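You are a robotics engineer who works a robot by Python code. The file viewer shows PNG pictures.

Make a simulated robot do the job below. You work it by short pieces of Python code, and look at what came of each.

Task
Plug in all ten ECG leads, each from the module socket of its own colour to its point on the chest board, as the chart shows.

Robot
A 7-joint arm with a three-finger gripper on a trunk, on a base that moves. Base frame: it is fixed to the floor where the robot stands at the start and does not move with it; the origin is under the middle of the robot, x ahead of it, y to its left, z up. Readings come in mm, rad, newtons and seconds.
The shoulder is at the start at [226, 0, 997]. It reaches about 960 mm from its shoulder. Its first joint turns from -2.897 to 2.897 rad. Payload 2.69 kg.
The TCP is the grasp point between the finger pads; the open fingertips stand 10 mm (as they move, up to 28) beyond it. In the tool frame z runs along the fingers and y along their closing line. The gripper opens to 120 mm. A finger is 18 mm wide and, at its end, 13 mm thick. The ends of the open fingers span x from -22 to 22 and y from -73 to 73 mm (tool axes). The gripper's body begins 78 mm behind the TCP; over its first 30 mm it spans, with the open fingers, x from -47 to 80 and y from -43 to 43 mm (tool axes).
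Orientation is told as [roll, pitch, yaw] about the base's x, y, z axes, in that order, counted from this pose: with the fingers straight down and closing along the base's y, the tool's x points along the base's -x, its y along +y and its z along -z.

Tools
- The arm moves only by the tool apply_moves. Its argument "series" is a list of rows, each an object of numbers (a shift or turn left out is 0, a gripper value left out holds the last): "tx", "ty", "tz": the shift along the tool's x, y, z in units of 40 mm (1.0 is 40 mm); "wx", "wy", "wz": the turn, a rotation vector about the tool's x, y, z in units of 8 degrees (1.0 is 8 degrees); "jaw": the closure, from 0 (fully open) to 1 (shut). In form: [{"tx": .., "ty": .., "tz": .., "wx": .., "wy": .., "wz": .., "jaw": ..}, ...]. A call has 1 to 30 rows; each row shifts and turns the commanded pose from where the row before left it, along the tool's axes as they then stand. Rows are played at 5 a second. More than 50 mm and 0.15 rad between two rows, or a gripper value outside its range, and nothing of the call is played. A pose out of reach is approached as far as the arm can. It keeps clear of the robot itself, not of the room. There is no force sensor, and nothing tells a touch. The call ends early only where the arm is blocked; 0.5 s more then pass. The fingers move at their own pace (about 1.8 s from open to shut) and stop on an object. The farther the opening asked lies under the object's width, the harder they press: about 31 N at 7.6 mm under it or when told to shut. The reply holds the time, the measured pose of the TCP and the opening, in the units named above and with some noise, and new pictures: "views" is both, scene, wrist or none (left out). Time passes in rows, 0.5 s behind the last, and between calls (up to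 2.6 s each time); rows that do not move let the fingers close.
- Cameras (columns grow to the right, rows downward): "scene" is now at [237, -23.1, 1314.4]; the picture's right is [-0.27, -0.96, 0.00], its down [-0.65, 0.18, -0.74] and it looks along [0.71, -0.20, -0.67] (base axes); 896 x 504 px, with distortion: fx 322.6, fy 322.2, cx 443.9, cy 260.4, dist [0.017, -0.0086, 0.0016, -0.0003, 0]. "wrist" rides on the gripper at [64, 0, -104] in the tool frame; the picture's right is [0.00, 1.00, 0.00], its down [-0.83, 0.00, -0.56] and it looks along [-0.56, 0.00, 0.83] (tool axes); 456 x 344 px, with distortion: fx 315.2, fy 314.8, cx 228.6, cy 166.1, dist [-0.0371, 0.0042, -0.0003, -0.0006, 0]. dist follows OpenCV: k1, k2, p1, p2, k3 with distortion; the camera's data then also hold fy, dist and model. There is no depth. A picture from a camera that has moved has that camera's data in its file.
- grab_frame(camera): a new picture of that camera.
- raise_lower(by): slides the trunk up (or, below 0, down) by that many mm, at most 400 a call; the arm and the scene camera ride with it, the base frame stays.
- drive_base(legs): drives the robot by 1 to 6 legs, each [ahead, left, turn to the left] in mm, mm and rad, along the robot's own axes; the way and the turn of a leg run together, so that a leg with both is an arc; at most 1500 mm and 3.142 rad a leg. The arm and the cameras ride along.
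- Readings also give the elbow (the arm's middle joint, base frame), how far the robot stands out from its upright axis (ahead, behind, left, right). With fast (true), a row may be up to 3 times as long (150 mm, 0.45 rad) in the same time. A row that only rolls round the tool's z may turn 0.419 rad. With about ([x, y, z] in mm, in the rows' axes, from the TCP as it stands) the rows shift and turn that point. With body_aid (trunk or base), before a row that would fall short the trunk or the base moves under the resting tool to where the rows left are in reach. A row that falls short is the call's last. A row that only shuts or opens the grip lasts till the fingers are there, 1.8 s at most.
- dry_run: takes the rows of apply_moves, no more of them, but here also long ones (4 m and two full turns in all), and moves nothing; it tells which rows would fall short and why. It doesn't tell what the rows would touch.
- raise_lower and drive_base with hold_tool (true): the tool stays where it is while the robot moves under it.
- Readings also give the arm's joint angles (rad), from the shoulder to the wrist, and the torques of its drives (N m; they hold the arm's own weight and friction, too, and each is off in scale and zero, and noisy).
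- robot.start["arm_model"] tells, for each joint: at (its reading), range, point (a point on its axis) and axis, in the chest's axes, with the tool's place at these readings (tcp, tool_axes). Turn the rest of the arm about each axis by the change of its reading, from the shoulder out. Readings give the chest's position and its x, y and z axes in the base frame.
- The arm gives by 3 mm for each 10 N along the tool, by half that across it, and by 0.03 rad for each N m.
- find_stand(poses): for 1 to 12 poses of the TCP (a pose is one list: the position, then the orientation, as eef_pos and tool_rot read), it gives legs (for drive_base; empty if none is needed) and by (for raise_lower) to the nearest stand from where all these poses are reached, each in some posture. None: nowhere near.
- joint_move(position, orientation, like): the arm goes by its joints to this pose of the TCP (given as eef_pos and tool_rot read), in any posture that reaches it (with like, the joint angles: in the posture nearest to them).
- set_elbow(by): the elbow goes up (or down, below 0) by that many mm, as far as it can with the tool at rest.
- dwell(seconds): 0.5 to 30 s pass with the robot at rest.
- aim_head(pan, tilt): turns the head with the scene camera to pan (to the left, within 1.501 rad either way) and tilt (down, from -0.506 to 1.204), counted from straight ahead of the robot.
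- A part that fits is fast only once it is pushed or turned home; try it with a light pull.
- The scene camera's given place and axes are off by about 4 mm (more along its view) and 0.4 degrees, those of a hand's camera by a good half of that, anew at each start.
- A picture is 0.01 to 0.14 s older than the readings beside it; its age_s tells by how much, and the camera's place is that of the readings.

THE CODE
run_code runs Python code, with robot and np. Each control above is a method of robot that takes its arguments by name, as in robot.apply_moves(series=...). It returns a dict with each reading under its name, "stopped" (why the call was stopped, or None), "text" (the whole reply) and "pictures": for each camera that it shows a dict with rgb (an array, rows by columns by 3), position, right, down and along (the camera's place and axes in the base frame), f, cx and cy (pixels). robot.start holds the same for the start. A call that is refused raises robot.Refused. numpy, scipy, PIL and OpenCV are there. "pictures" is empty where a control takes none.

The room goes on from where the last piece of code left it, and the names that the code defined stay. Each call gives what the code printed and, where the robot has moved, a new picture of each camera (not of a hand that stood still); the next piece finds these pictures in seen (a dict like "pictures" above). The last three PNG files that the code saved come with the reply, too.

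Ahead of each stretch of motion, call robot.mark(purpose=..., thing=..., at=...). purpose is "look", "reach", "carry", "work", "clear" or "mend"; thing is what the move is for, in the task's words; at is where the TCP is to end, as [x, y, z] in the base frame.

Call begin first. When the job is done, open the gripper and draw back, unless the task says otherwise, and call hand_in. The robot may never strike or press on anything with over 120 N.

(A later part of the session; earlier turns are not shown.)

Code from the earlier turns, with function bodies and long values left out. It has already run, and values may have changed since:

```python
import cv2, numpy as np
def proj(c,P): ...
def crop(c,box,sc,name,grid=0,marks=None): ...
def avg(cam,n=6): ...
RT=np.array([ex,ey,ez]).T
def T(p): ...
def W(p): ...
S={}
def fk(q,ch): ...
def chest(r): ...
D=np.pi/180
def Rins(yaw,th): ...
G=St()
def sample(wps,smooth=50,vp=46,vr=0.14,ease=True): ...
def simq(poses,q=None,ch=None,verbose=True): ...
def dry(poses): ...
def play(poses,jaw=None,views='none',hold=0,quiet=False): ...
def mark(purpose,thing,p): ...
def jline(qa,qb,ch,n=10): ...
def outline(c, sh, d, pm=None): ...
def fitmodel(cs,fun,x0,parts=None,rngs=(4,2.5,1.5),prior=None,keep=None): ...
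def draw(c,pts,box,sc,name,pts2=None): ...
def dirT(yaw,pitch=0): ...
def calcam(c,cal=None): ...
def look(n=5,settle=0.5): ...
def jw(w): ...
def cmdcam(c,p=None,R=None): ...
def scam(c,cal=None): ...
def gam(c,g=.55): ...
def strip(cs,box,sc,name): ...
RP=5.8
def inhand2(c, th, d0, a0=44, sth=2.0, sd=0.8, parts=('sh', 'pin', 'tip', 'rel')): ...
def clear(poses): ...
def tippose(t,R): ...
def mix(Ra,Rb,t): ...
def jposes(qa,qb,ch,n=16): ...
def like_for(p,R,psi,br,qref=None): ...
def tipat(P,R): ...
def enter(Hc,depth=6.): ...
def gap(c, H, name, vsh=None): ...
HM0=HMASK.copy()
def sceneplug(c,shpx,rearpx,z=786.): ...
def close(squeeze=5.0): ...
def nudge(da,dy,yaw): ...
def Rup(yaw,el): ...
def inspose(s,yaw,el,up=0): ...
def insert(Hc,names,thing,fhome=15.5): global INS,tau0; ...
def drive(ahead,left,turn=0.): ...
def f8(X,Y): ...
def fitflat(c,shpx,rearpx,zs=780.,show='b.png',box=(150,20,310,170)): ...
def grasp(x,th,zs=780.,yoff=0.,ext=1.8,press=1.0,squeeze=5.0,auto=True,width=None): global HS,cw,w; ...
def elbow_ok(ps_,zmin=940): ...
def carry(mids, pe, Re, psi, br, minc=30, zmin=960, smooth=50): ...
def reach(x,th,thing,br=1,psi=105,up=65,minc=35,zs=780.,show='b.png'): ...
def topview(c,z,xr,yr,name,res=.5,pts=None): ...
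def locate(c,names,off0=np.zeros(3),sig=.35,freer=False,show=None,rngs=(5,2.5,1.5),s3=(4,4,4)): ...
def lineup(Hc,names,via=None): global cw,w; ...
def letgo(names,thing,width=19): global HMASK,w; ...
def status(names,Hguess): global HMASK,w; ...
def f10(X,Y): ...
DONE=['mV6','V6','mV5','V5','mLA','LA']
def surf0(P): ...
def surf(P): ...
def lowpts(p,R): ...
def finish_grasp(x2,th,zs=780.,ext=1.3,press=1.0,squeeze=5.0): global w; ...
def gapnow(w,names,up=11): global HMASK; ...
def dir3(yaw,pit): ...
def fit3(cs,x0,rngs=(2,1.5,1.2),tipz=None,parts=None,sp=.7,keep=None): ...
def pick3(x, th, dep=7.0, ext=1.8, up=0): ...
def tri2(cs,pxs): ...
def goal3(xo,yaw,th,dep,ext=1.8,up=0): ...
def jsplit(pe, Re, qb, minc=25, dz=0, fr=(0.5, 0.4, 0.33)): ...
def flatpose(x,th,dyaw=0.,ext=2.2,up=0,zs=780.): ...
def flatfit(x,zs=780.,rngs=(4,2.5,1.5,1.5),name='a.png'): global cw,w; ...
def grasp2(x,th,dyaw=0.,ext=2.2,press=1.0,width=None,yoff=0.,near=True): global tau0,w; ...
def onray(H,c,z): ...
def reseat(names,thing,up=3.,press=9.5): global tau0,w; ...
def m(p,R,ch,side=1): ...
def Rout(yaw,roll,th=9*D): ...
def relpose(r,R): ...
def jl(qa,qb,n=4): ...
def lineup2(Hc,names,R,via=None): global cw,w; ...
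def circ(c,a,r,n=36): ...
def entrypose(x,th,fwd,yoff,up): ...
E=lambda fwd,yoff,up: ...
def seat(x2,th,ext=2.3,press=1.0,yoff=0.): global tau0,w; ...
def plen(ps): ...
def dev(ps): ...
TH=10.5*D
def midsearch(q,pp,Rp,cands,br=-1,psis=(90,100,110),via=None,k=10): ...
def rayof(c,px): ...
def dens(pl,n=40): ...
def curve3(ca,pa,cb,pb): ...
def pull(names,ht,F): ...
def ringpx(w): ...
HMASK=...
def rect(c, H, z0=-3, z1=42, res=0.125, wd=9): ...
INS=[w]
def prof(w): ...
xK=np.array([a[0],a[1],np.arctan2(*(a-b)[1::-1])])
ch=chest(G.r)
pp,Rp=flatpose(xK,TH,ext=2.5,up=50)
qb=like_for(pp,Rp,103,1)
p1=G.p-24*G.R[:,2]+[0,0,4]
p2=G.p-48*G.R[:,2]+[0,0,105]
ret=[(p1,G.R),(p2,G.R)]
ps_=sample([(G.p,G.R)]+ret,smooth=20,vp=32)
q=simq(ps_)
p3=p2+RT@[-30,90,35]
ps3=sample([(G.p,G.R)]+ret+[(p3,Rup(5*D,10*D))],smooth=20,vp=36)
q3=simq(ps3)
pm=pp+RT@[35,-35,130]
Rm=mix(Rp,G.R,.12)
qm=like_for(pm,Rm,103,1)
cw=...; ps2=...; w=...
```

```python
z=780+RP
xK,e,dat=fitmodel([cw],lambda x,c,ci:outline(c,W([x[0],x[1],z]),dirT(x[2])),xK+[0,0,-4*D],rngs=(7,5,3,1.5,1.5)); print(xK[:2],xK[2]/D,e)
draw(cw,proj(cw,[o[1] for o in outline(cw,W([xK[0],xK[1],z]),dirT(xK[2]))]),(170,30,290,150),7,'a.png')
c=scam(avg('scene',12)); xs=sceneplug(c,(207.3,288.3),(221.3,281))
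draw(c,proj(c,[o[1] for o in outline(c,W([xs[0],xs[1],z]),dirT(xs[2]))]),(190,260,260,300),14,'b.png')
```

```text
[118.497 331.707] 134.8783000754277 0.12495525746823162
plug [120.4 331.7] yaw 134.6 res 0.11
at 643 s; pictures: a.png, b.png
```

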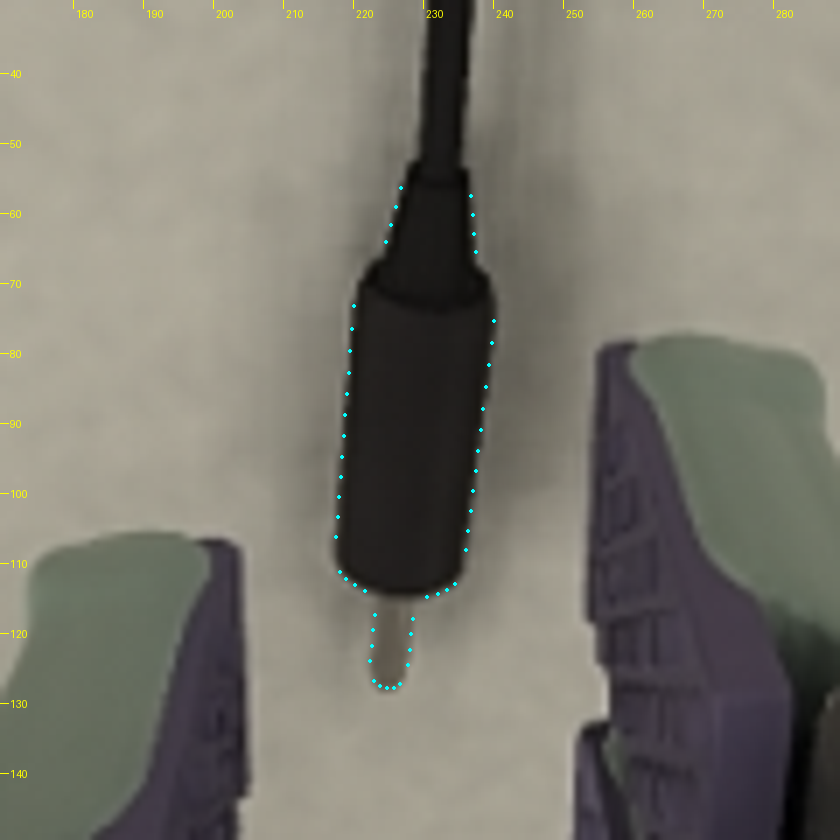

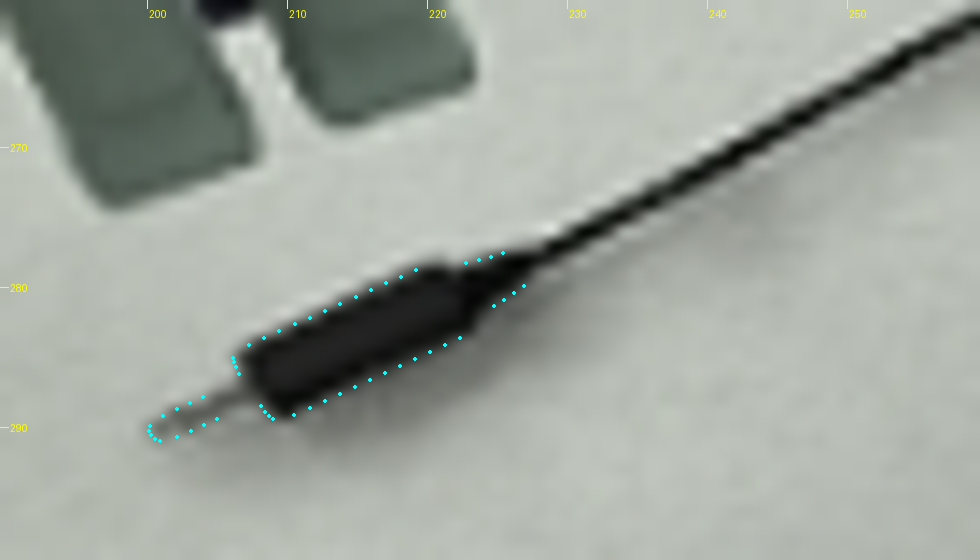

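```python
ok=grasp2(xK,TH,ext=2.3,press=1.6); print(ok)
if ok: HS=inhand2(calcam(avg('wrist',4)),TH,6.0,a0=45.8,sd=.3,sth=.7)
```

```text
cam-tool T [140.86 312.81 817.6 ] lag [0.81 0.57 0.68] [-0.02 -0.24  0.12] w 22.1 tau [-0.19, 30.87, -10.82, -1.61, 0.42, 0.21, -0.15]
fit [119.99 331.54] yaw 134.8 moved [ 1.5  -0.17 -0.  ] res 0.08
cam-tool T [140.64 312.26 810.17] lag [-0.86  0.23  0.85] [-0.1  -0.2   0.35] w 21.5 tau [-0.56, 28.79, -9.8, -1.36, 0.24, 0.24, -0.1]
a 46.15 (corner 43.26) y 0.13 yaw -0.11 pitch,n  res 0.11 sh [-24.436   0.127  30.508]
F [0.7 0.1 3.4]
width 12.0
True
a 46.53 (corner 43.33) y -0.07 yaw 0.04 th 10.0 d 5.53 res 0.22 tip [-38.27   -0.063  32.837]
at 647 s; pictures: scene, wrist, a.png
```

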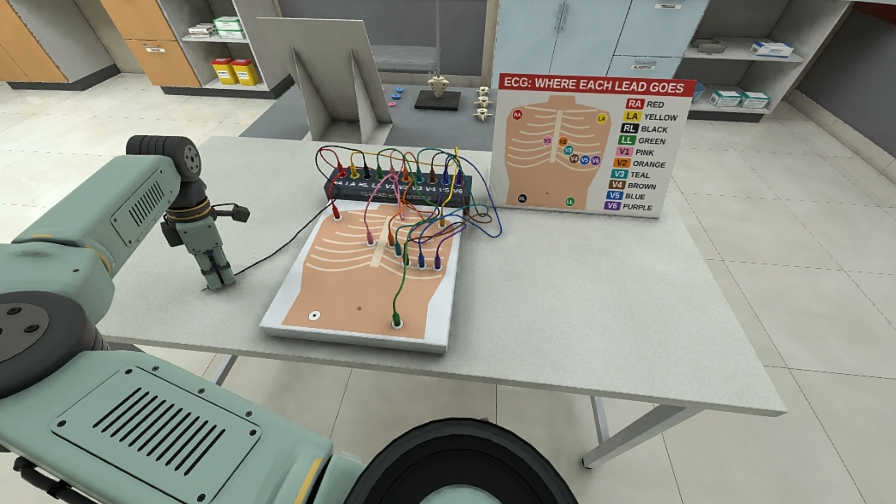

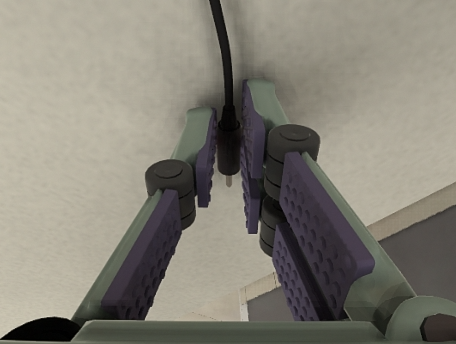

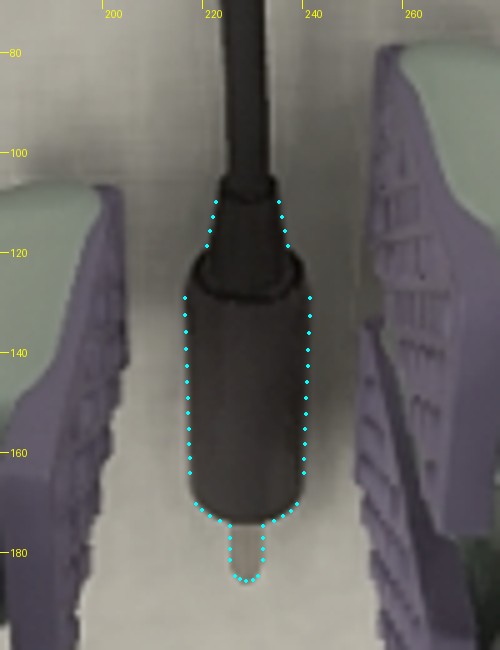

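```python
ch=chest(G.r)
pe,Re=inspose(S['RL'],-40*D,13.8*D,50); qb=like_for(pe,Re,103,1); print(qb)
mids=[(G.p+RT@[8,-8,55],G.R),tippose([125,215,875],Rins(-42*D,52*D)),tippose([80,110,882],Rins(-40*D,20*D))]
ps_=sample([(G.p,G.R)]+mids+[(pe,Re)]); q=simq(ps_); print(clear(ps_[2:]),dry(ps_),T(fk(q,ch)[2][3]))
for p,R in ps_[::2]: print(T(p+R@HS['tip']).round(),(R[:,2]@RT).round(2),clear([(p,R)]))
print([T(P).round() for P in lowpts(*inspose(S['RL'],-40*D,13.8*D,-13.7))])
```

```text
[-2.347  1.728  1.746  2.005  0.078  1.028  1.69 ]
ok 13 q [-2.332  1.128  1.346  2.005  0.731  1.272  1.086] psi 62 min margin 0.31 min elbow z 848
51.4 would fall short: row 12 (row 12: the arm would meet the robot's body; short by 10.0 mm and 0.035 rad; another posture of the arm reaches the last pose; with body_aid the robot looks for a place from which the rows are in reach) [-422.573   64.817  847.82 ]
[113. 339. 806.] [-0.17  0.09 -0.98] 20.2
[118. 305. 846.] [-0.01 -0.05 -1.  ] 66.4
[120. 266. 856.] [ 0.21 -0.22 -0.95] 77.5
[124. 226. 870.] [ 0.41 -0.37 -0.83] 91.6
[109. 178. 876.] [ 0.57 -0.5  -0.65] 60.7
[ 87. 125. 880.] [ 0.69 -0.59 -0.42] 64.8
[ 63.  77. 866.] [ 0.74 -0.62 -0.24] 51.4
[array([ 71.,  71., 862.]), array([ 63.,  78., 820.]), array([ 63.,  78., 804.]), array([ 19., 115., 831.]), array([-27., 153., 823.]), array([-52., 174., 831.]), array([-10., 139., 948.]), array([-84., 201., 840.]), array([-129.,  239.,  844.])]
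at 647 s; pictures: scene, wrist
```

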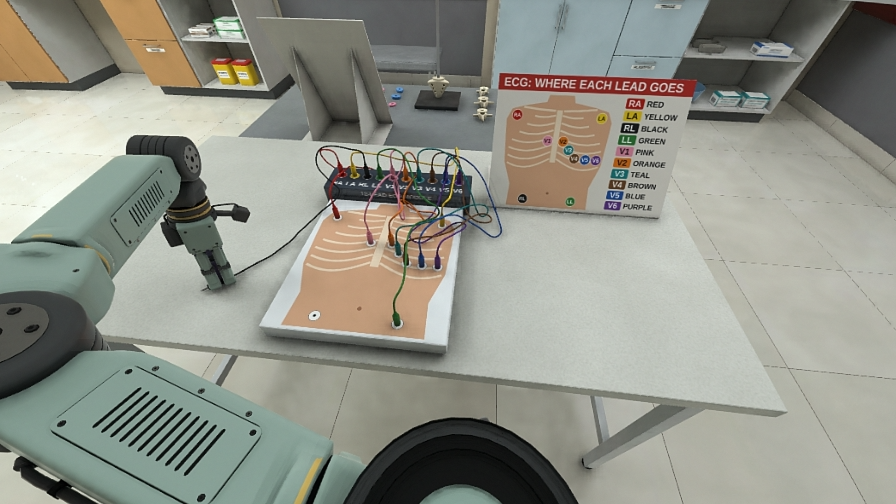

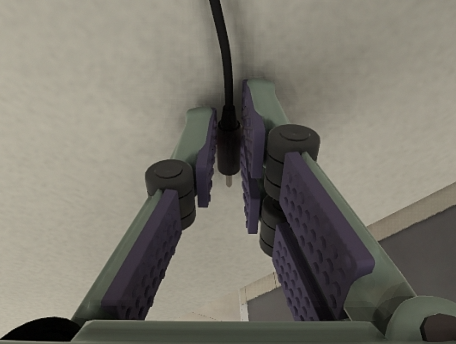

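```python
pe,Re=inspose(S['RL'],-52*D,13.8*D,50); qb=like_for(pe,Re,108,1); print(qb)
for mid in (tippose([135,290,880],Rins(-46*D,85*D)),tippose([140,240,895],Rins(-47*D,65*D))):
    ps_=sample([(G.p,G.R),(G.p+RT@[8,-8,55],G.R),mid]); q=simq(ps_)
    for p,R in jposes(q,qb,ch,8): print(T(p+R@HS['tip']).round(),(R[:,2]@RT).round(2),clear([(p,R)]),round(np.linalg.norm(p+R@(HS['tip']-50*HS['d'])-S['mRL']-[0,0,37])))
    print(dev(jposes(q,qb,ch)))
```

```text
[-2.193  1.785  1.809  1.843  0.017  1.25   1.795]
ok 5 q [-1.577  1.857  1.53   1.269  1.231  1.651  1.077] psi 98 min margin 0.3 min elbow z 1075
[135. 290. 880.] [ 0.06 -0.06 -1.  ] 100.9 335
[121. 263. 858.] [ 0.1  -0.2  -0.97] 78.6 337
[108. 233. 840.] [ 0.15 -0.34 -0.93] 61.7 343
[ 95. 202. 830.] [ 0.2  -0.47 -0.86] 47.3 350
[ 85. 170. 825.] [ 0.26 -0.58 -0.77] 10.3 358
[ 77. 140. 828.] [ 0.34 -0.67 -0.66] 12.7 367
[ 70. 114. 836.] [ 0.42 -0.74 -0.53] 21.1 376
[ 66.  92. 849.] [ 0.51 -0.77 -0.39] 34.4 385
[ 64.  77. 866.] [ 0.6  -0.77 -0.24] 51.4 394
(np.float64(38.494857408660266), np.float64(36.63670082965655))
ok 7 q [-1.714  1.771  1.394  1.358  1.014  1.588  1.091] psi 89 min margin 0.31 min elbow z 1073
[140. 240. 895.] [ 0.29 -0.31 -0.91] 116.3 318
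[128. 218. 881.] [ 0.3  -0.4  -0.86] 99.3 323
[116. 194. 870.] [ 0.32 -0.49 -0.81] 91.5 331
[104. 170. 862.] [ 0.34 -0.58 -0.74] 46.8 341
[ 94. 147. 857.] [ 0.38 -0.65 -0.66] 41.8 352
[ 84. 125. 855.] [ 0.42 -0.71 -0.56] 40.1 363
[ 76. 106. 856.] [ 0.47 -0.75 -0.46] 41.5 374
[ 69.  90. 861.] [ 0.53 -0.77 -0.35] 45.5 385
[ 64.  77. 866.] [ 0.6  -0.77 -0.24] 51.4 394
(np.float64(16.550498845196596), np.float64(6.346728756274274))
at 647 s; pictures: none, as the robot has not moved
```

```python
mark('carry','black lead plug to RL',inspose(S['RL'],-52*D,13.8*D,0)[0])
play(ps_); ok=jsplit(pe,Re,qb,25); print(ok)
w=look(); HS=inhand2(w,10*D,5.8,a0=46.4,sd=.3,sth=.7); cw=cmdcam(w)
Hc,_=locate(cw,['RL'],np.zeros(3),show='b.png',s3=(4,4,1))
c=scam(avg('scene',6)); crop(gam(c,.85),(200,110,600,370),3.5,'s.png',grid=20)
```

```text
t 649.2 T [152.5 225.6 941.6] err [-1.61  0.85  0.67] [-0.06  0.09 -0.17] w 12.0 q [-1.717, 1.766, 1.386, 1.361, 1.019, 1.595, 1.091] tau [-0.24, 26.49, -12.14, -1.0, -0.78, -0.29, -0.14] elbow [-234.  156. 1070.]
refused it found no way there; nothing moved
t 650.4 T [ 95.6 147.7 906.5] err [ 1.08  0.61 -0.97] [-0.05 -0.06  0.05] w 12.0 q [-1.955, 1.737, 1.562, 1.606, 0.56, 1.44, 1.41] stopped None
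refused it found no way there; nothing moved
t 651.5 T [ 68.6 113.1 905.6] err [-0.95 -1.81 -0.2 ] [-0.12 -0.09  0.08] w 12.0 q [-2.08, 1.719, 1.648, 1.726, 0.332, 1.358, 1.56] stopped None
refused it found no way there; nothing moved
refused it found no way there; nothing moved
refused it found no way there; nothing moved
refused it found no way there; nothing moved
False
cam-tool T [ 69.93 115.72 905.5 ] lag [ 0.36  0.83 -0.31] [-0.1   0.21  0.06] w 12.0 tau [-0.13, 22.86, -12.49, -0.65, -2.04, 0.01, -0.12]
a 46.40 (corner 43.37) y -0.13 yaw -0.20 th 9.7 d 5.45 res 0.19 tip [-38.152  -0.177  32.583]
shift [0. 0. 0.] pts [0] own 0.0 res 0.0
at 653 s; pictures: scene, wrist, b.png, s.png
```

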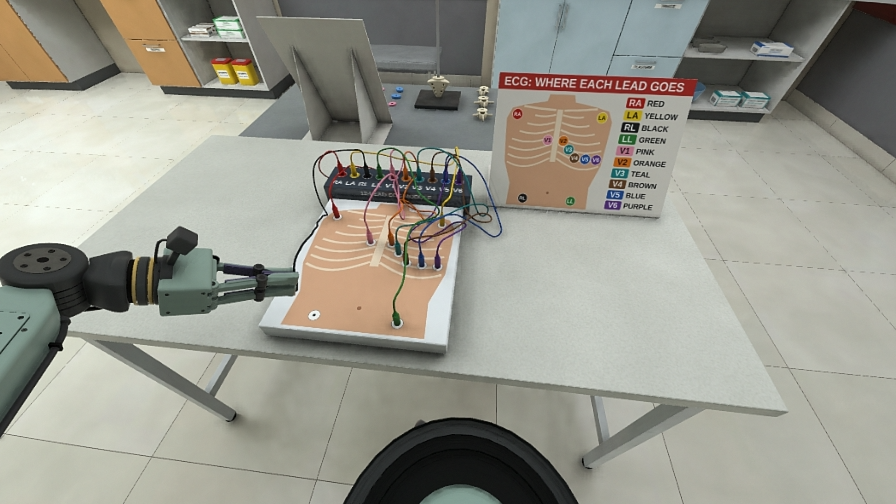

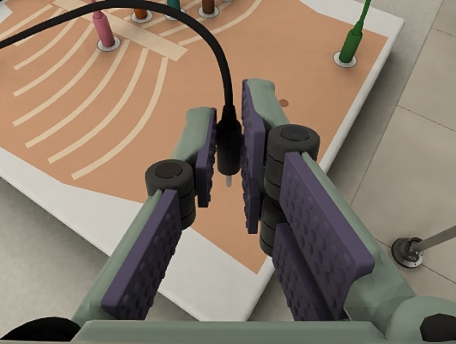

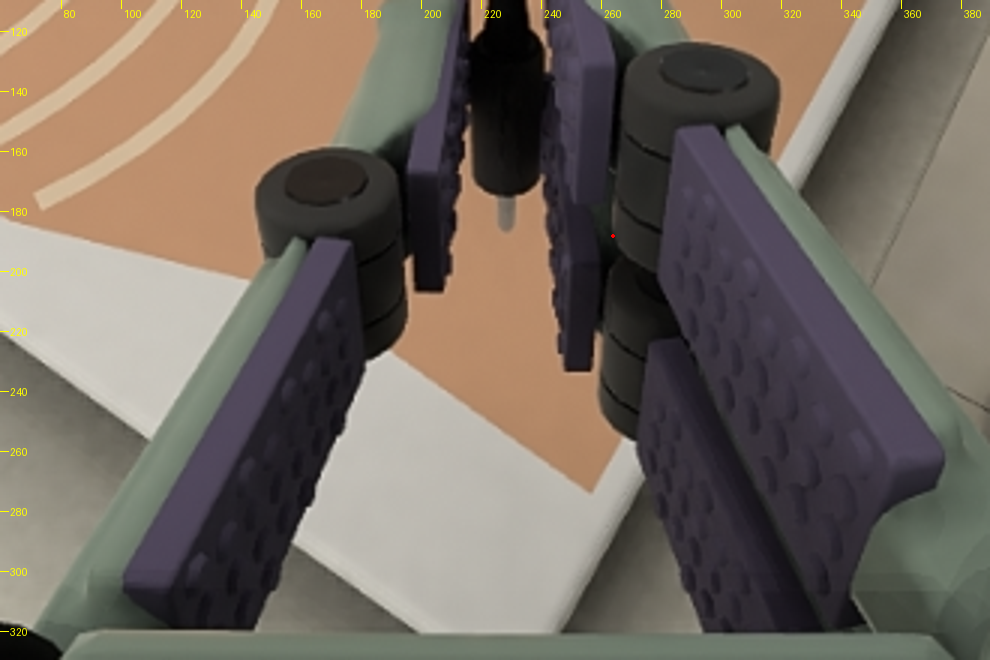

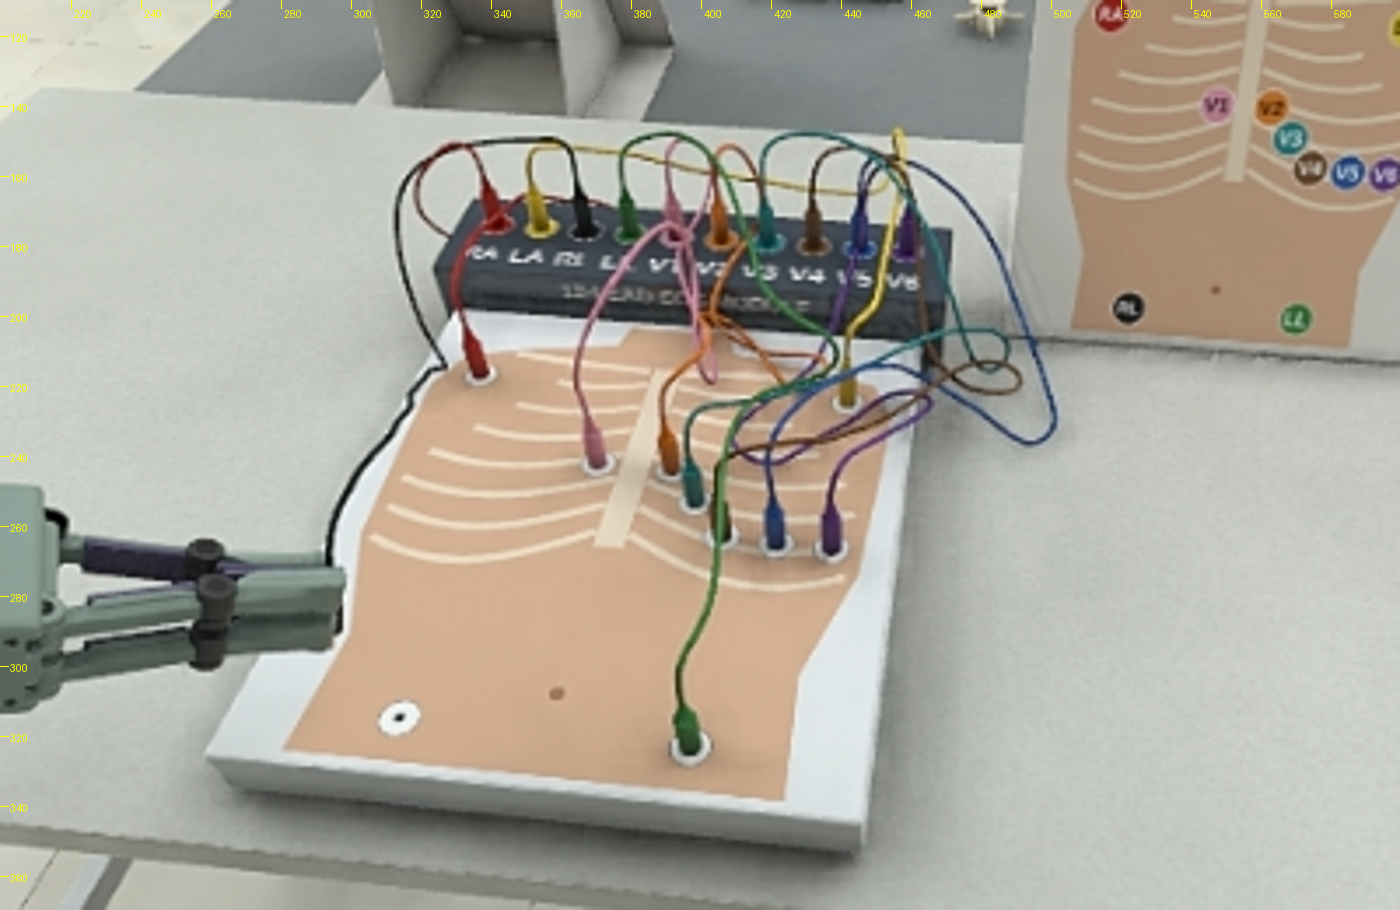

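```python
print(G.r['joint angles'],T(G.p+G.R@HS['tip']),G.R[:,2]@RT,T(G.r['elbow']))
for yaw in (-55,-62,-70):
    pe,Re=inspose(S['RL'],yaw*D,13.5*D,35); pf,_=inspose(S['RL'],yaw*D,13.5*D,-22)
    ps_=sample([(G.p,G.R),(pe,Re)],vp=25,vr=.1); q=simq(ps_+sample([(pe,Re),(pf,Re)],vp=10)); print(yaw,dry(ps_+sample([(pe,Re),(pf,Re)],vp=10)),T(fk(q,chest(G.r))[2][3]).round())
```

```text
[-2.079, 1.719, 1.648, 1.724, 0.332, 1.36, 1.56] [ 75.305 105.076 856.934] [ 0.465 -0.756 -0.46 ] [-365.499  133.466 1042.9  ]
ok 11 q [-2.177  1.505  1.766  1.773  0.304  1.312  1.691] psi 94 min margin 0.48 min elbow z 961
-55 every row is in reach [-396.  118.  961.]
ok 11 q [-2.093  1.502  1.756  1.682  0.307  1.437  1.717] psi 94 min margin 0.48 min elbow z 960
-62 every row is in reach [-368.  132.  960.]
ok 12 q [-1.995  1.498  1.747  1.582  0.316  1.576  1.748] psi 94 min margin 0.42 min elbow z 959
-70 every row is in reach [-335.  145.  959.]
at 653 s; pictures: scene, wrist
```

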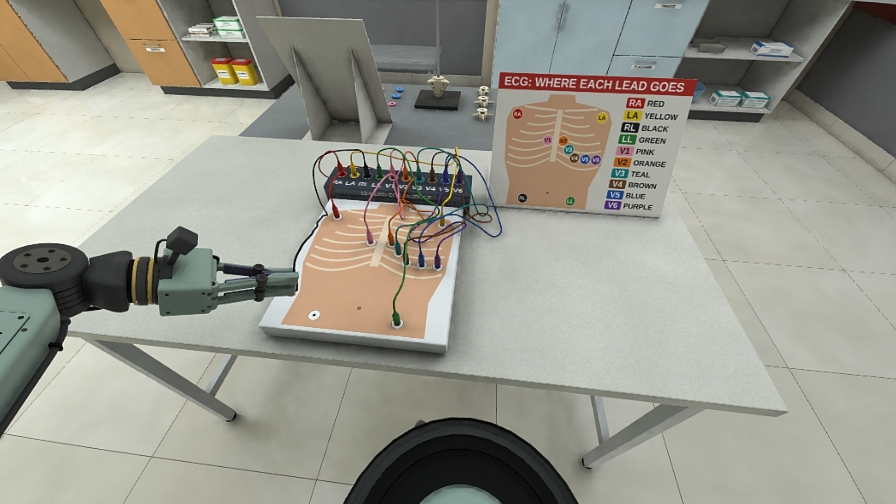

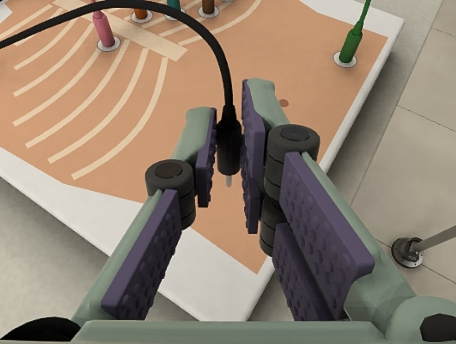

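```python
pe,Re=inspose(S['RL'],-59*D,13.4*D,32)
play(sample([(G.p,G.R),(pe,Re)],vp=25,vr=.1))
w=look(); HS=inhand2(w,10*D,5.8,a0=46.4,sd=.3,sth=.7); cw=cmdcam(w)
Hc,_=locate(cw,['RL'],np.zeros(3),show='s.png',s3=(4,4,1)); names=['RL']
Hc=onray(Hc,cw,S['RL'][2]+.3)
if np.linalg.norm(Hc-S['RL'])<4: Hc=lineup2(Hc,names,Rup(-59*D,13.4*D))
```

```text
t 655.3 T [ 51.3  97.  891.8] err [-0.32 -0.02 -1.36] [ 0.11 -0.09 -0.2 ] w 12.0 q [-2.079, 1.056, 1.236, 1.745, 0.712, 1.637, 1.197] tau [-0.06, 21.47, -10.6, 2.46, -2.14, -0.34, -0.02] elbow [-344.   98.  833.]
cam-tool T [ 52.1   98.11 891.76] lag [ 0.44  1.09 -1.41] [-0.06  0.22 -0.39] w 12.0 tau [0.05, 22.29, -10.61, 3.04, -2.18, -0.42, -0.13]
a 46.37 (corner 43.39) y -0.17 yaw -0.28 th 9.6 d 5.38 res 0.20 tip [-38.126  -0.237  32.498]
shift [-0.09  0.76  1.77] pts [42] own 0.0 res 0.04
cam-tool T [ 49.1  102.23 865.88] lag [ 0.02  0.29 -1.54] [-0.03  0.14  0.19] w 12.0 tau [0.28, 21.25, -10.41, 3.04, -2.18, -0.35, -0.12]
shift [-0.5  -0.55  0.35] pts [13] own 0.01 res 0.04
hole-tip [ 2.11 -5.54 -5.95]
at 658 s; pictures: scene, wrist, s.png, b.png, a.png
```

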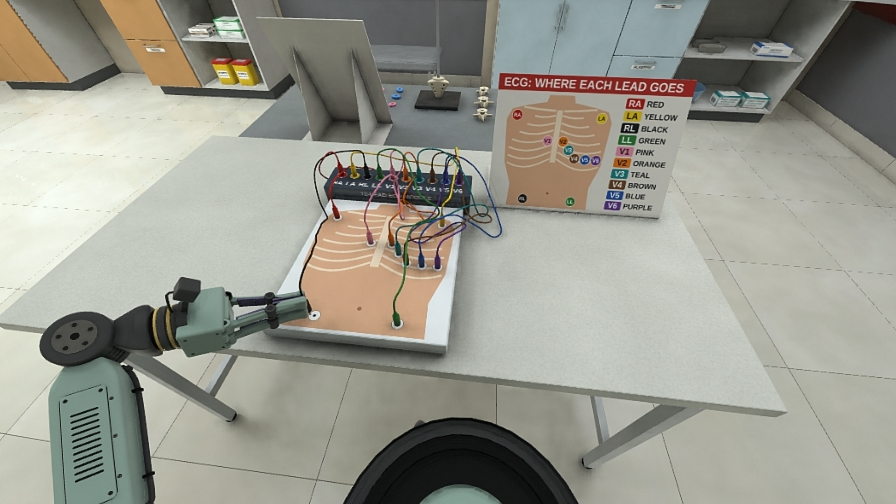

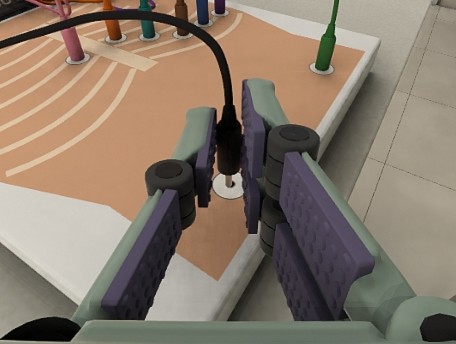

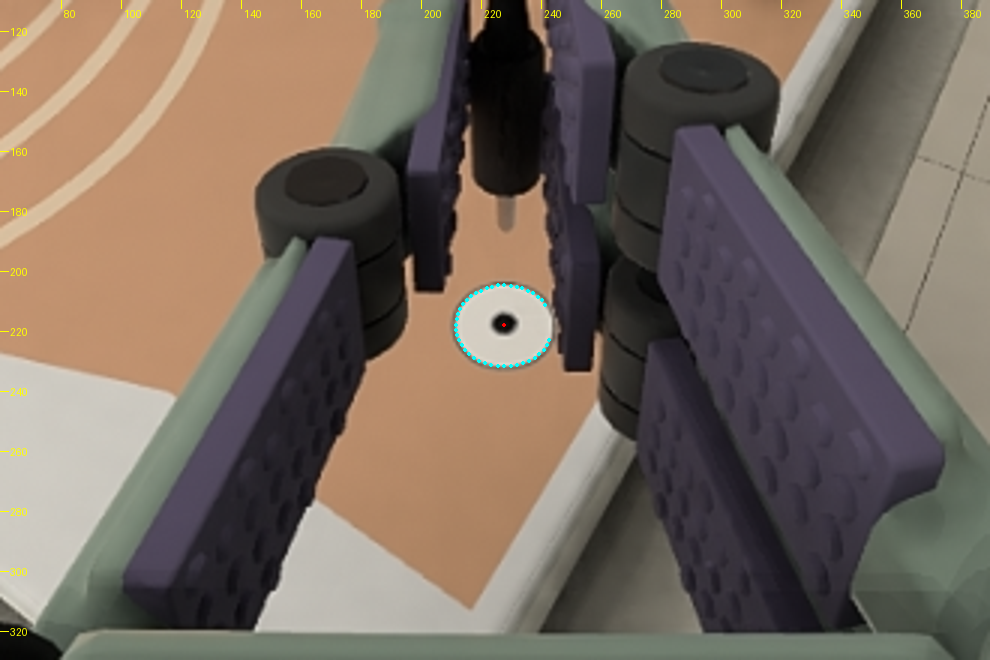

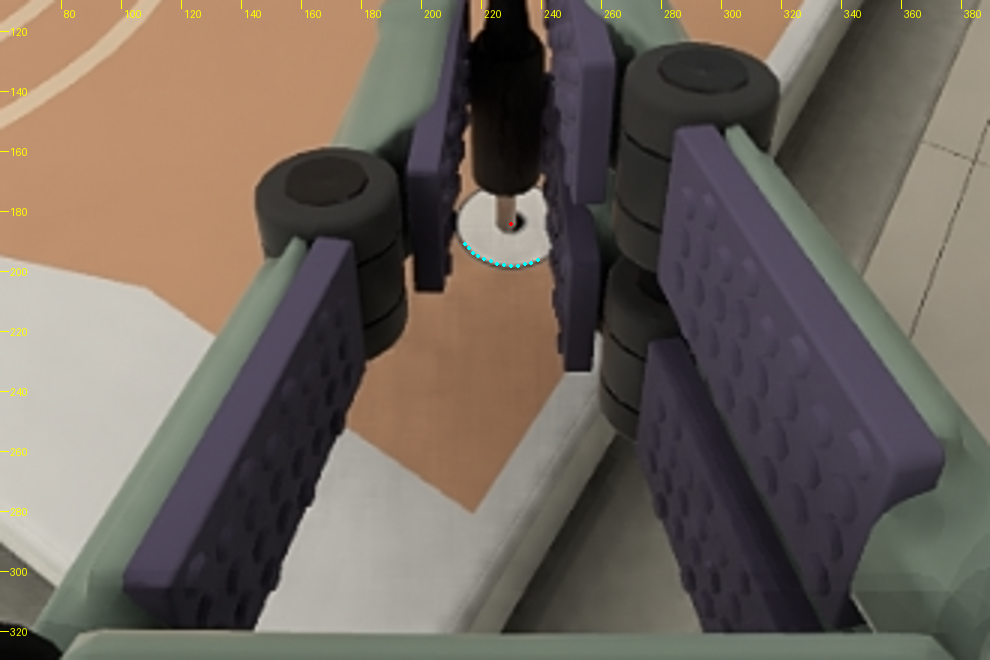

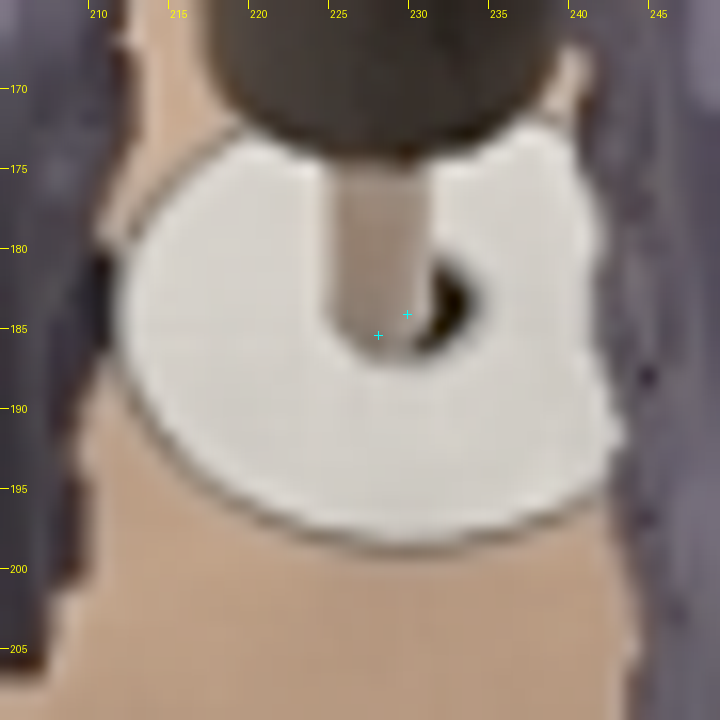

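```python
t=dry(enter(Hc,7.)+[tipat(Hc-[0,0,16],G.R),tipat(Hc-[0,0,23],G.R)]); print(t,T(G.r['elbow']),G.r['joint angles'])
def pull(names,ht,F):
    lag=(w['tool'][0]-G.p)[2]; up=lag+.5
    play([(G.p+[0,0,up*.6],G.R),(G.p+[0,0,up],G.R)],quiet=True); H,ht2,F2=status(names,ht)
    if F2[2]>-.5:
        play([(G.p+[0,0,(F2[2]+3)/5.],G.R)],quiet=True); H,ht2,F2=status(names,ht)
    INS.append(w); G.H=H
    print('pull',F2[2].round(1),'gave',(ht[2]-ht2[2]).round(2)); return ht[2]-ht2[2]<.9
if t.startswith('every'):
    ok=insert(Hc,names,"black lead plug into RL"); print(ok)
    strip(INS,(200,100,260,205),5,'a.png')
    for k in INS[1:]: print(prof(k))
```

```text
every row is in reach [-342.62    90.824  810.2  ] [-2.084, 1.002, 1.236, 1.721, 0.766, 1.669, 1.218]
cam-tool T [ 52.08  96.95 856.32] lag [0.78 0.73 1.85] [-0.15  0.02  0.25] w 12.0 tau [0.1, 19.95, -8.82, 3.42, -1.28, -0.2, -0.09]
shift [0.47 0.23 0.38] pts [10] own 0.01 res 0.04
   hole-tip [0.02 0.3  5.13] F [-1.1  1.   4. ]
lean [-2.   3.3]
cam-tool T [ 49.55  97.98 847.06] lag [-0.72  0.05  6.28] [-0.73 -0.72  0.47] w 12.0 tau [0.46, 18.72, -3.8, 2.78, 2.5, 1.08, -0.17]
shift [-0.83  0.86  2.42] pts [9] own 0.02 res 0.04
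   hole-tip [ 0.63  0.29 16.08] F [-2.   2.7 20. ]
cam-tool T [ 50.22  98.93 846.  ] lag [-0.05  0.99 -1.56] [0.23 0.45 0.2 ] w 12.0 tau [0.95, 20.39, -10.47, 3.91, -3.18, -0.8, 0.0]
shift [-0.93  2.4   0.91] pts [9] own 0.01 res 0.05
   hole-tip [ 0.84  0.19 16.2 ] F [-1.7  2.  -3.2]
pull -3.2 gave -0.12
True
[(168, 24), (169, 22), (170, 18), (171, 19), (172, 104), (173, 112), (174, 109), (175, 109), (176, 109), (177, 109), (178, 111), (179, 109), (180, 57), (181, 85), (182, 86), (183, 87), (184, 87), (185, 89), (186, 88), (187, 89), (188, 89), (189, 89), (190, 90), (191, 91), (192, 91), (193, 92)]
[(168, 27), (169, 25), (170, 19), (171, 26), (172, 110), (173, 117), (174, 114), (175, 114), (176, 115), (177, 115), (178, 116), (179, 120), (180, 87), (181, 71), (182, 90), (183, 90), (184, 90), (185, 91), (186, 91), (187, 92), (188, 92), (189, 93), (190, 93), (191, 96), (192, 96), (193, 97)]
at 662 s; pictures: scene, wrist, a.png
```

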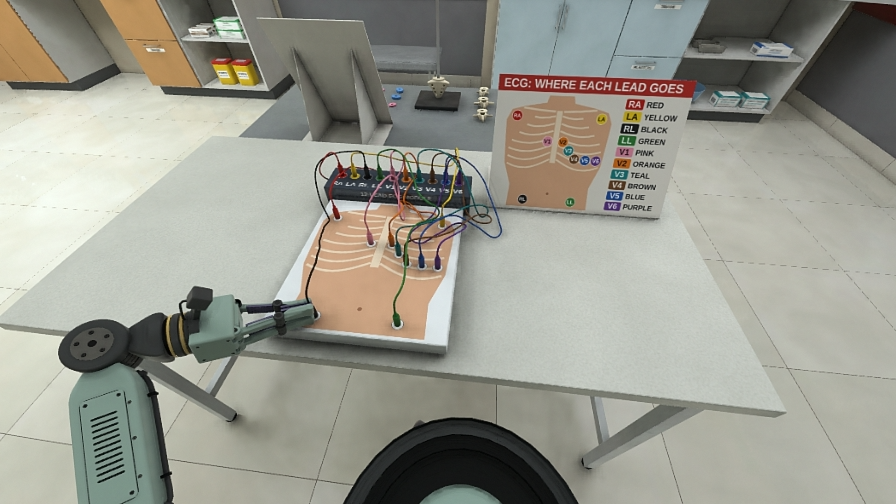

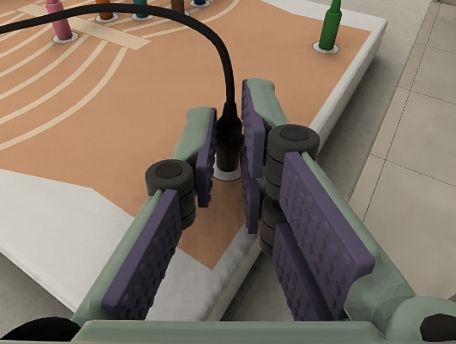

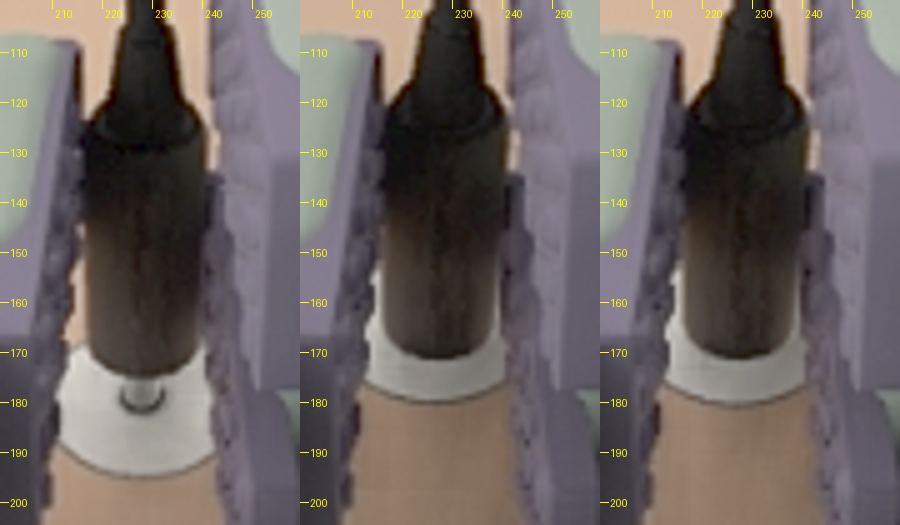

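```python
G.p=G.p-[0,0,.9]
mark('clear',"black lead plug in RL",G.p-45*G.R[:,2]+[0,0,70])
play([(G.p,G.R)],jaw=jw(20),quiet=True); w=look(8); INS.append(w)
def boardgap(w,n):
    global HMASK
    HMASK=HM0.copy(); HMASK[100:200,205:250]=False; HMASK[100:173,214:243]=True
    try:
        Hw,_=locate(w,[n],np.zeros(3),s3=(1.5,1.5,.7),show='b.png'); HMASK=np.zeros_like(HM0); print('gap',gap(w,Hw,n))
        for m in ('LL','V1'):
            Hw,_=locate(w,[m],np.zeros(3),s3=(2,2,.5)); print(m,gap(w,Hw,m))
    finally: HMASK=HM0
boardgap(w,'RL'); print(prof(w))
strip(INS[1:],(200,100,260,205),6,'a.png')
```

```text
cam-tool T [ 51.32  98.   848.15] lag [1.06 0.07 1.49] [-0.15  0.11  0.15] w 20.0 tau [-0.59, 20.59, -9.95, 3.49, -2.08, -0.35, -0.1]
shift [0.14 1.95 1.76] pts [35] own 0.02 res 0.05
gap 1.02
shift [0.71 0.33 0.26] pts [37] own 0.01 res 0.07
LL 0.45
shift [ 2.5  -1.58  0.75] pts [38] own 0.01 res 0.41
V1 0.8
[(168, 36), (169, 35), (170, 32), (171, 31), (172, 30), (173, 27), (174, 24), (175, 66), (176, 108), (177, 106), (178, 105), (179, 108), (180, 116), (181, 119), (182, 124), (183, 85), (184, 84), (185, 96), (186, 96), (187, 96), (188, 99), (189, 102), (190, 102), (191, 103), (192, 106), (193, 106)]
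at 664 s; pictures: scene, wrist, b.png, a.png
```

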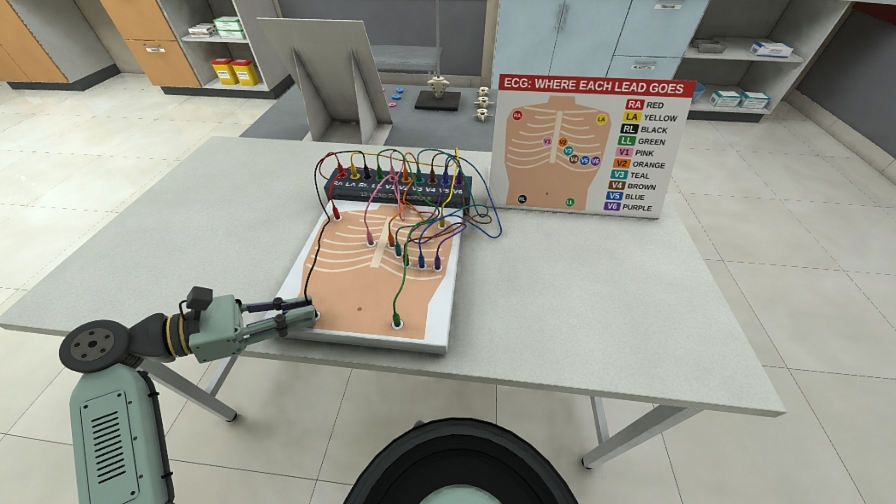

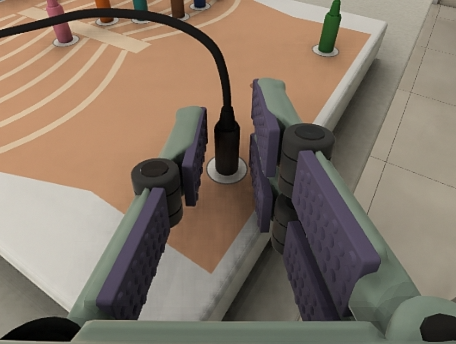

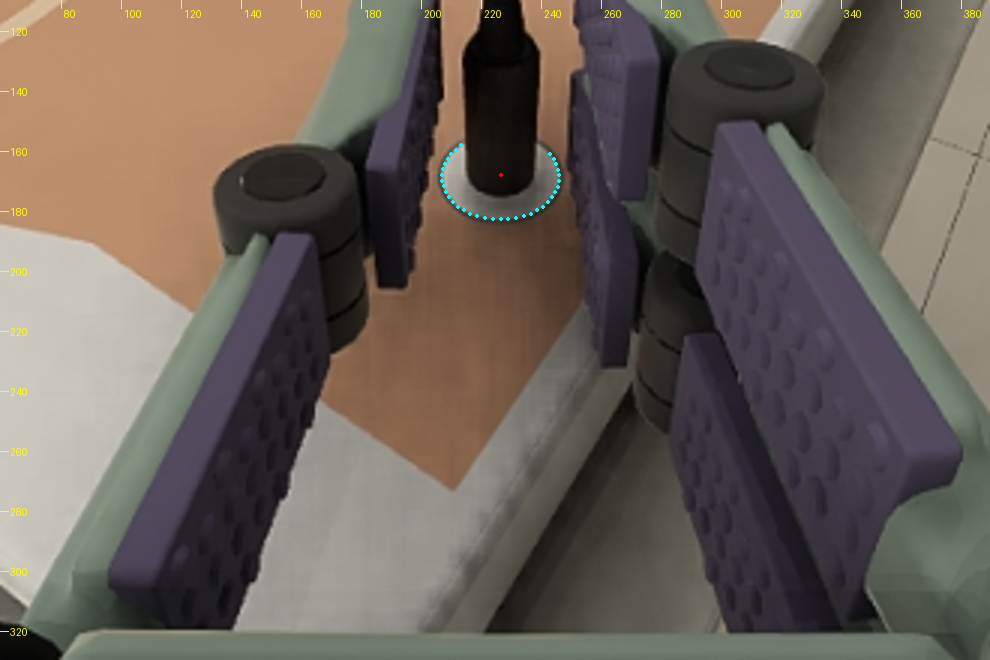

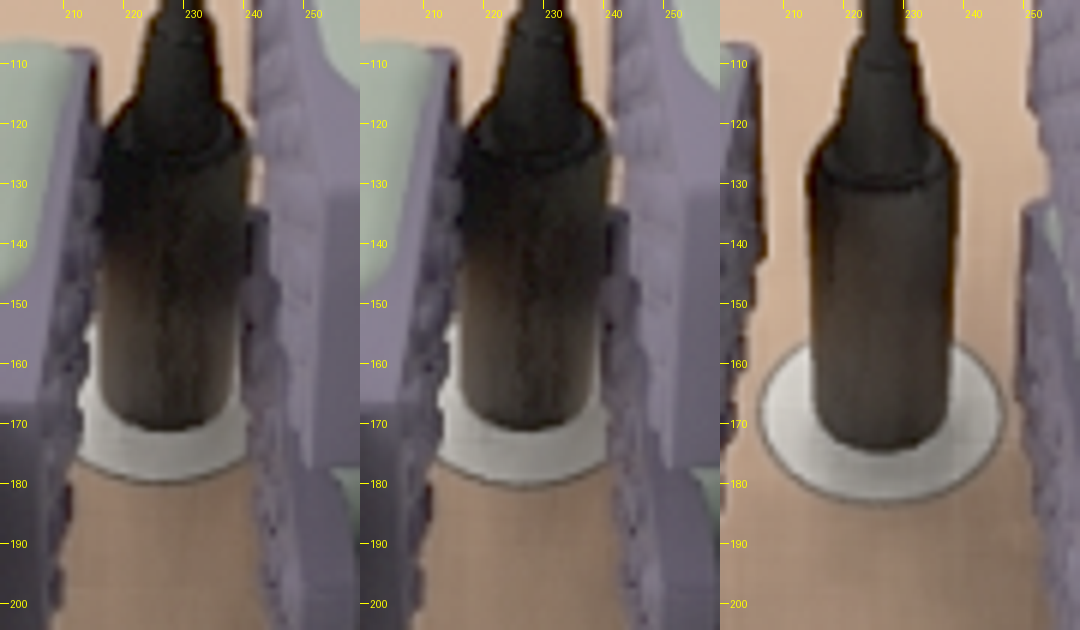

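```python
tau0=np.array(G.r['joint torques']); p1=G.p.copy(); INS=[w]
mark('work','black lead plug in RL',p1-[0,0,1]); close()
play(sample([(G.p,G.R),(p1-[0,0,7.5],G.R)],vp=3.75,ease=False),quiet=True); H,ht,F=status(names,np.array([0,0,14.])); INS.append(w); print(prof(w))
strip(INS,(200,100,260,205),6,'a.png')
```

```text
width 12.0
cam-tool T [ 49.62  98.67 843.85] lag [-0.64  0.74  4.69] [-0.85 -0.64  0.34] w 12.0 tau [-0.81, 17.94, -4.44, 2.91, 2.66, 0.86, -0.11]
shift [-1.04  1.22 -0.46] pts [9] own 0.02 res 0.04
   hole-tip [ 0.44  0.09 16.38] F [-1.9  1.  19.3]
[(168, 24), (169, 23), (170, 19), (171, 16), (172, 95), (173, 112), (174, 109), (175, 110), (176, 109), (177, 111), (178, 114), (179, 77), (180, 67), (181, 84), (182, 83), (183, 83), (184, 84), (185, 85), (186, 86), (187, 86), (188, 87), (189, 88), (190, 89), (191, 90), (192, 89), (193, 90)]
at 667 s; pictures: scene, wrist, a.png
```

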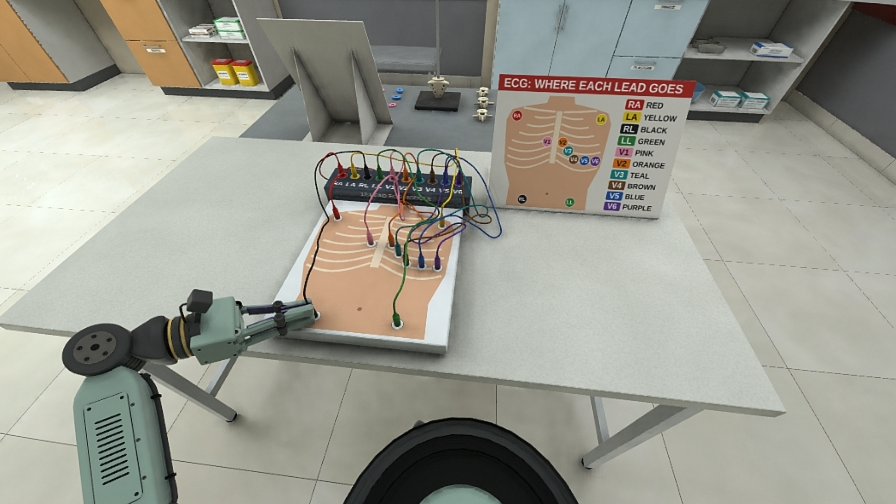

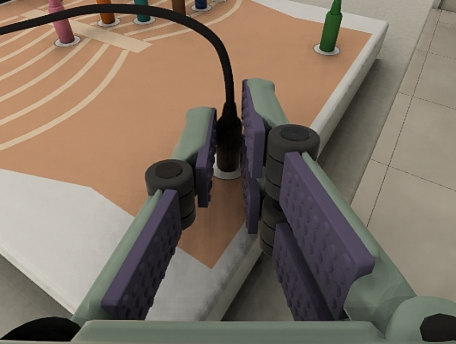

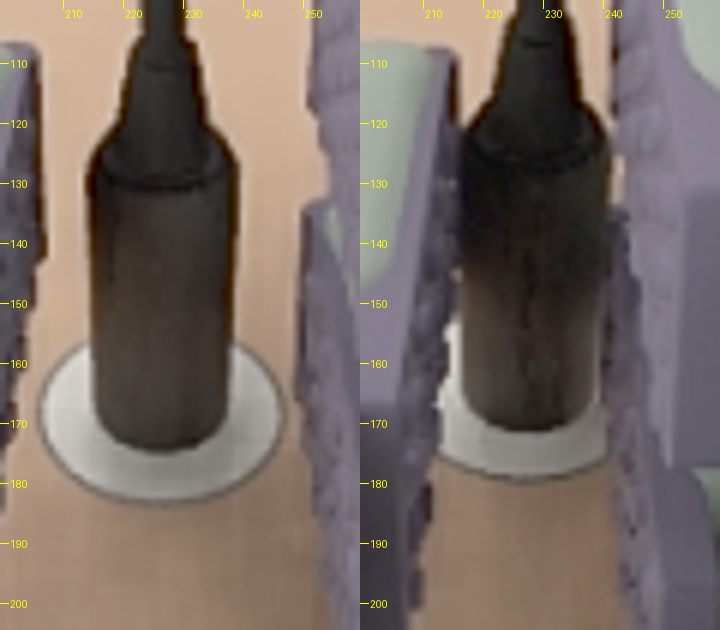

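```python
play([(G.p+[0,0,3.0],G.R),(G.p+[0,0,5.0],G.R)],quiet=True); H,ht,F=status(names,ht); INS.append(w); print(prof(w))
mark('clear',"black lead plug in RL",G.p-45*G.R[:,2]+[0,0,70])
play([(G.p,G.R)],jaw=jw(26),quiet=True); w=look(8); INS.append(w); boardgap(w,'RL'); print(prof(w)); DONE.append('RL')
strip(INS[1:],(200,100,260,205),6,'a.png')
# final withdrawal, not played yet
p1=G.p-30*G.R[:,2]+[0,0,4]; p2=G.p-70*G.R[:,2]+RT@[0,0,60]; p3=G.p-85*G.R[:,2]+RT@[0,0,150]
psF=sample([(G.p,G.R),(p1,G.R),(p2,G.R),(p3,Rup(-55*D,20*D))],smooth=25,vp=32); q=simq(psF); print(dry(psF),T(p3),len(DONE))
```

```text
cam-tool T [ 50.75  97.83 845.53] lag [ 0.48 -0.1   1.37] [-0.31 -0.24  0.38] w 12.0 tau [-1.42, 20.01, -8.46, 3.51, -1.23, 0.43, -0.18]
shift [-0.11  0.76  0.96] pts [9] own 0.0 res 0.02
   hole-tip [ 0.53  0.03 16.39] F [1.8 0.6 4.1]
[(168, 25), (169, 24), (170, 20), (171, 17), (172, 97), (173, 113), (174, 110), (175, 110), (176, 111), (177, 111), (178, 113), (179, 97), (180, 59), (181, 86), (182, 85), (183, 86), (184, 86), (185, 87), (186, 88), (187, 88), (188, 89), (189, 90), (190, 91), (191, 92), (192, 92), (193, 93)]
cam-tool T [ 49.28  98.63 844.73] lag [-0.98  0.69  0.57] [-0.38  0.27 -0.17] w 25.9 tau [-0.42, 20.72, -10.08, 3.6, -2.09, -0.34, -0.07]
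shift [-0.91  2.07  1.66] pts [31] own 0.02 res 0.03
gap 0.56
shift [-0.5   0.84  0.2 ] pts [37] own 0.01 res 0.09
LL 0.69
shift [ 0.57 -0.87  0.56] pts [39] own 0.01 res 0.19
V1 0.42
[(168, 20), (169, 29), (170, 66), (171, 81), (172, 82), (173, 83), (174, 87), (175, 92), (176, 95), (177, 67), (178, 65), (179, 78), (180, 81), (181, 84), (182, 89), (183, 90), (184, 91), (185, 93), (186, 95), (187, 97), (188, 98), (189, 99), (190, 99), (191, 101), (192, 106), (193, 108)]
ok 8 q [-2.009  1.272  0.959  1.549  0.644  1.8    1.033] psi 53 min margin 0.19 min elbow z 798
every row is in reach [   7.678  168.808 1013.858] 20
at 669 s; pictures: scene, wrist, b.png, a.png
```

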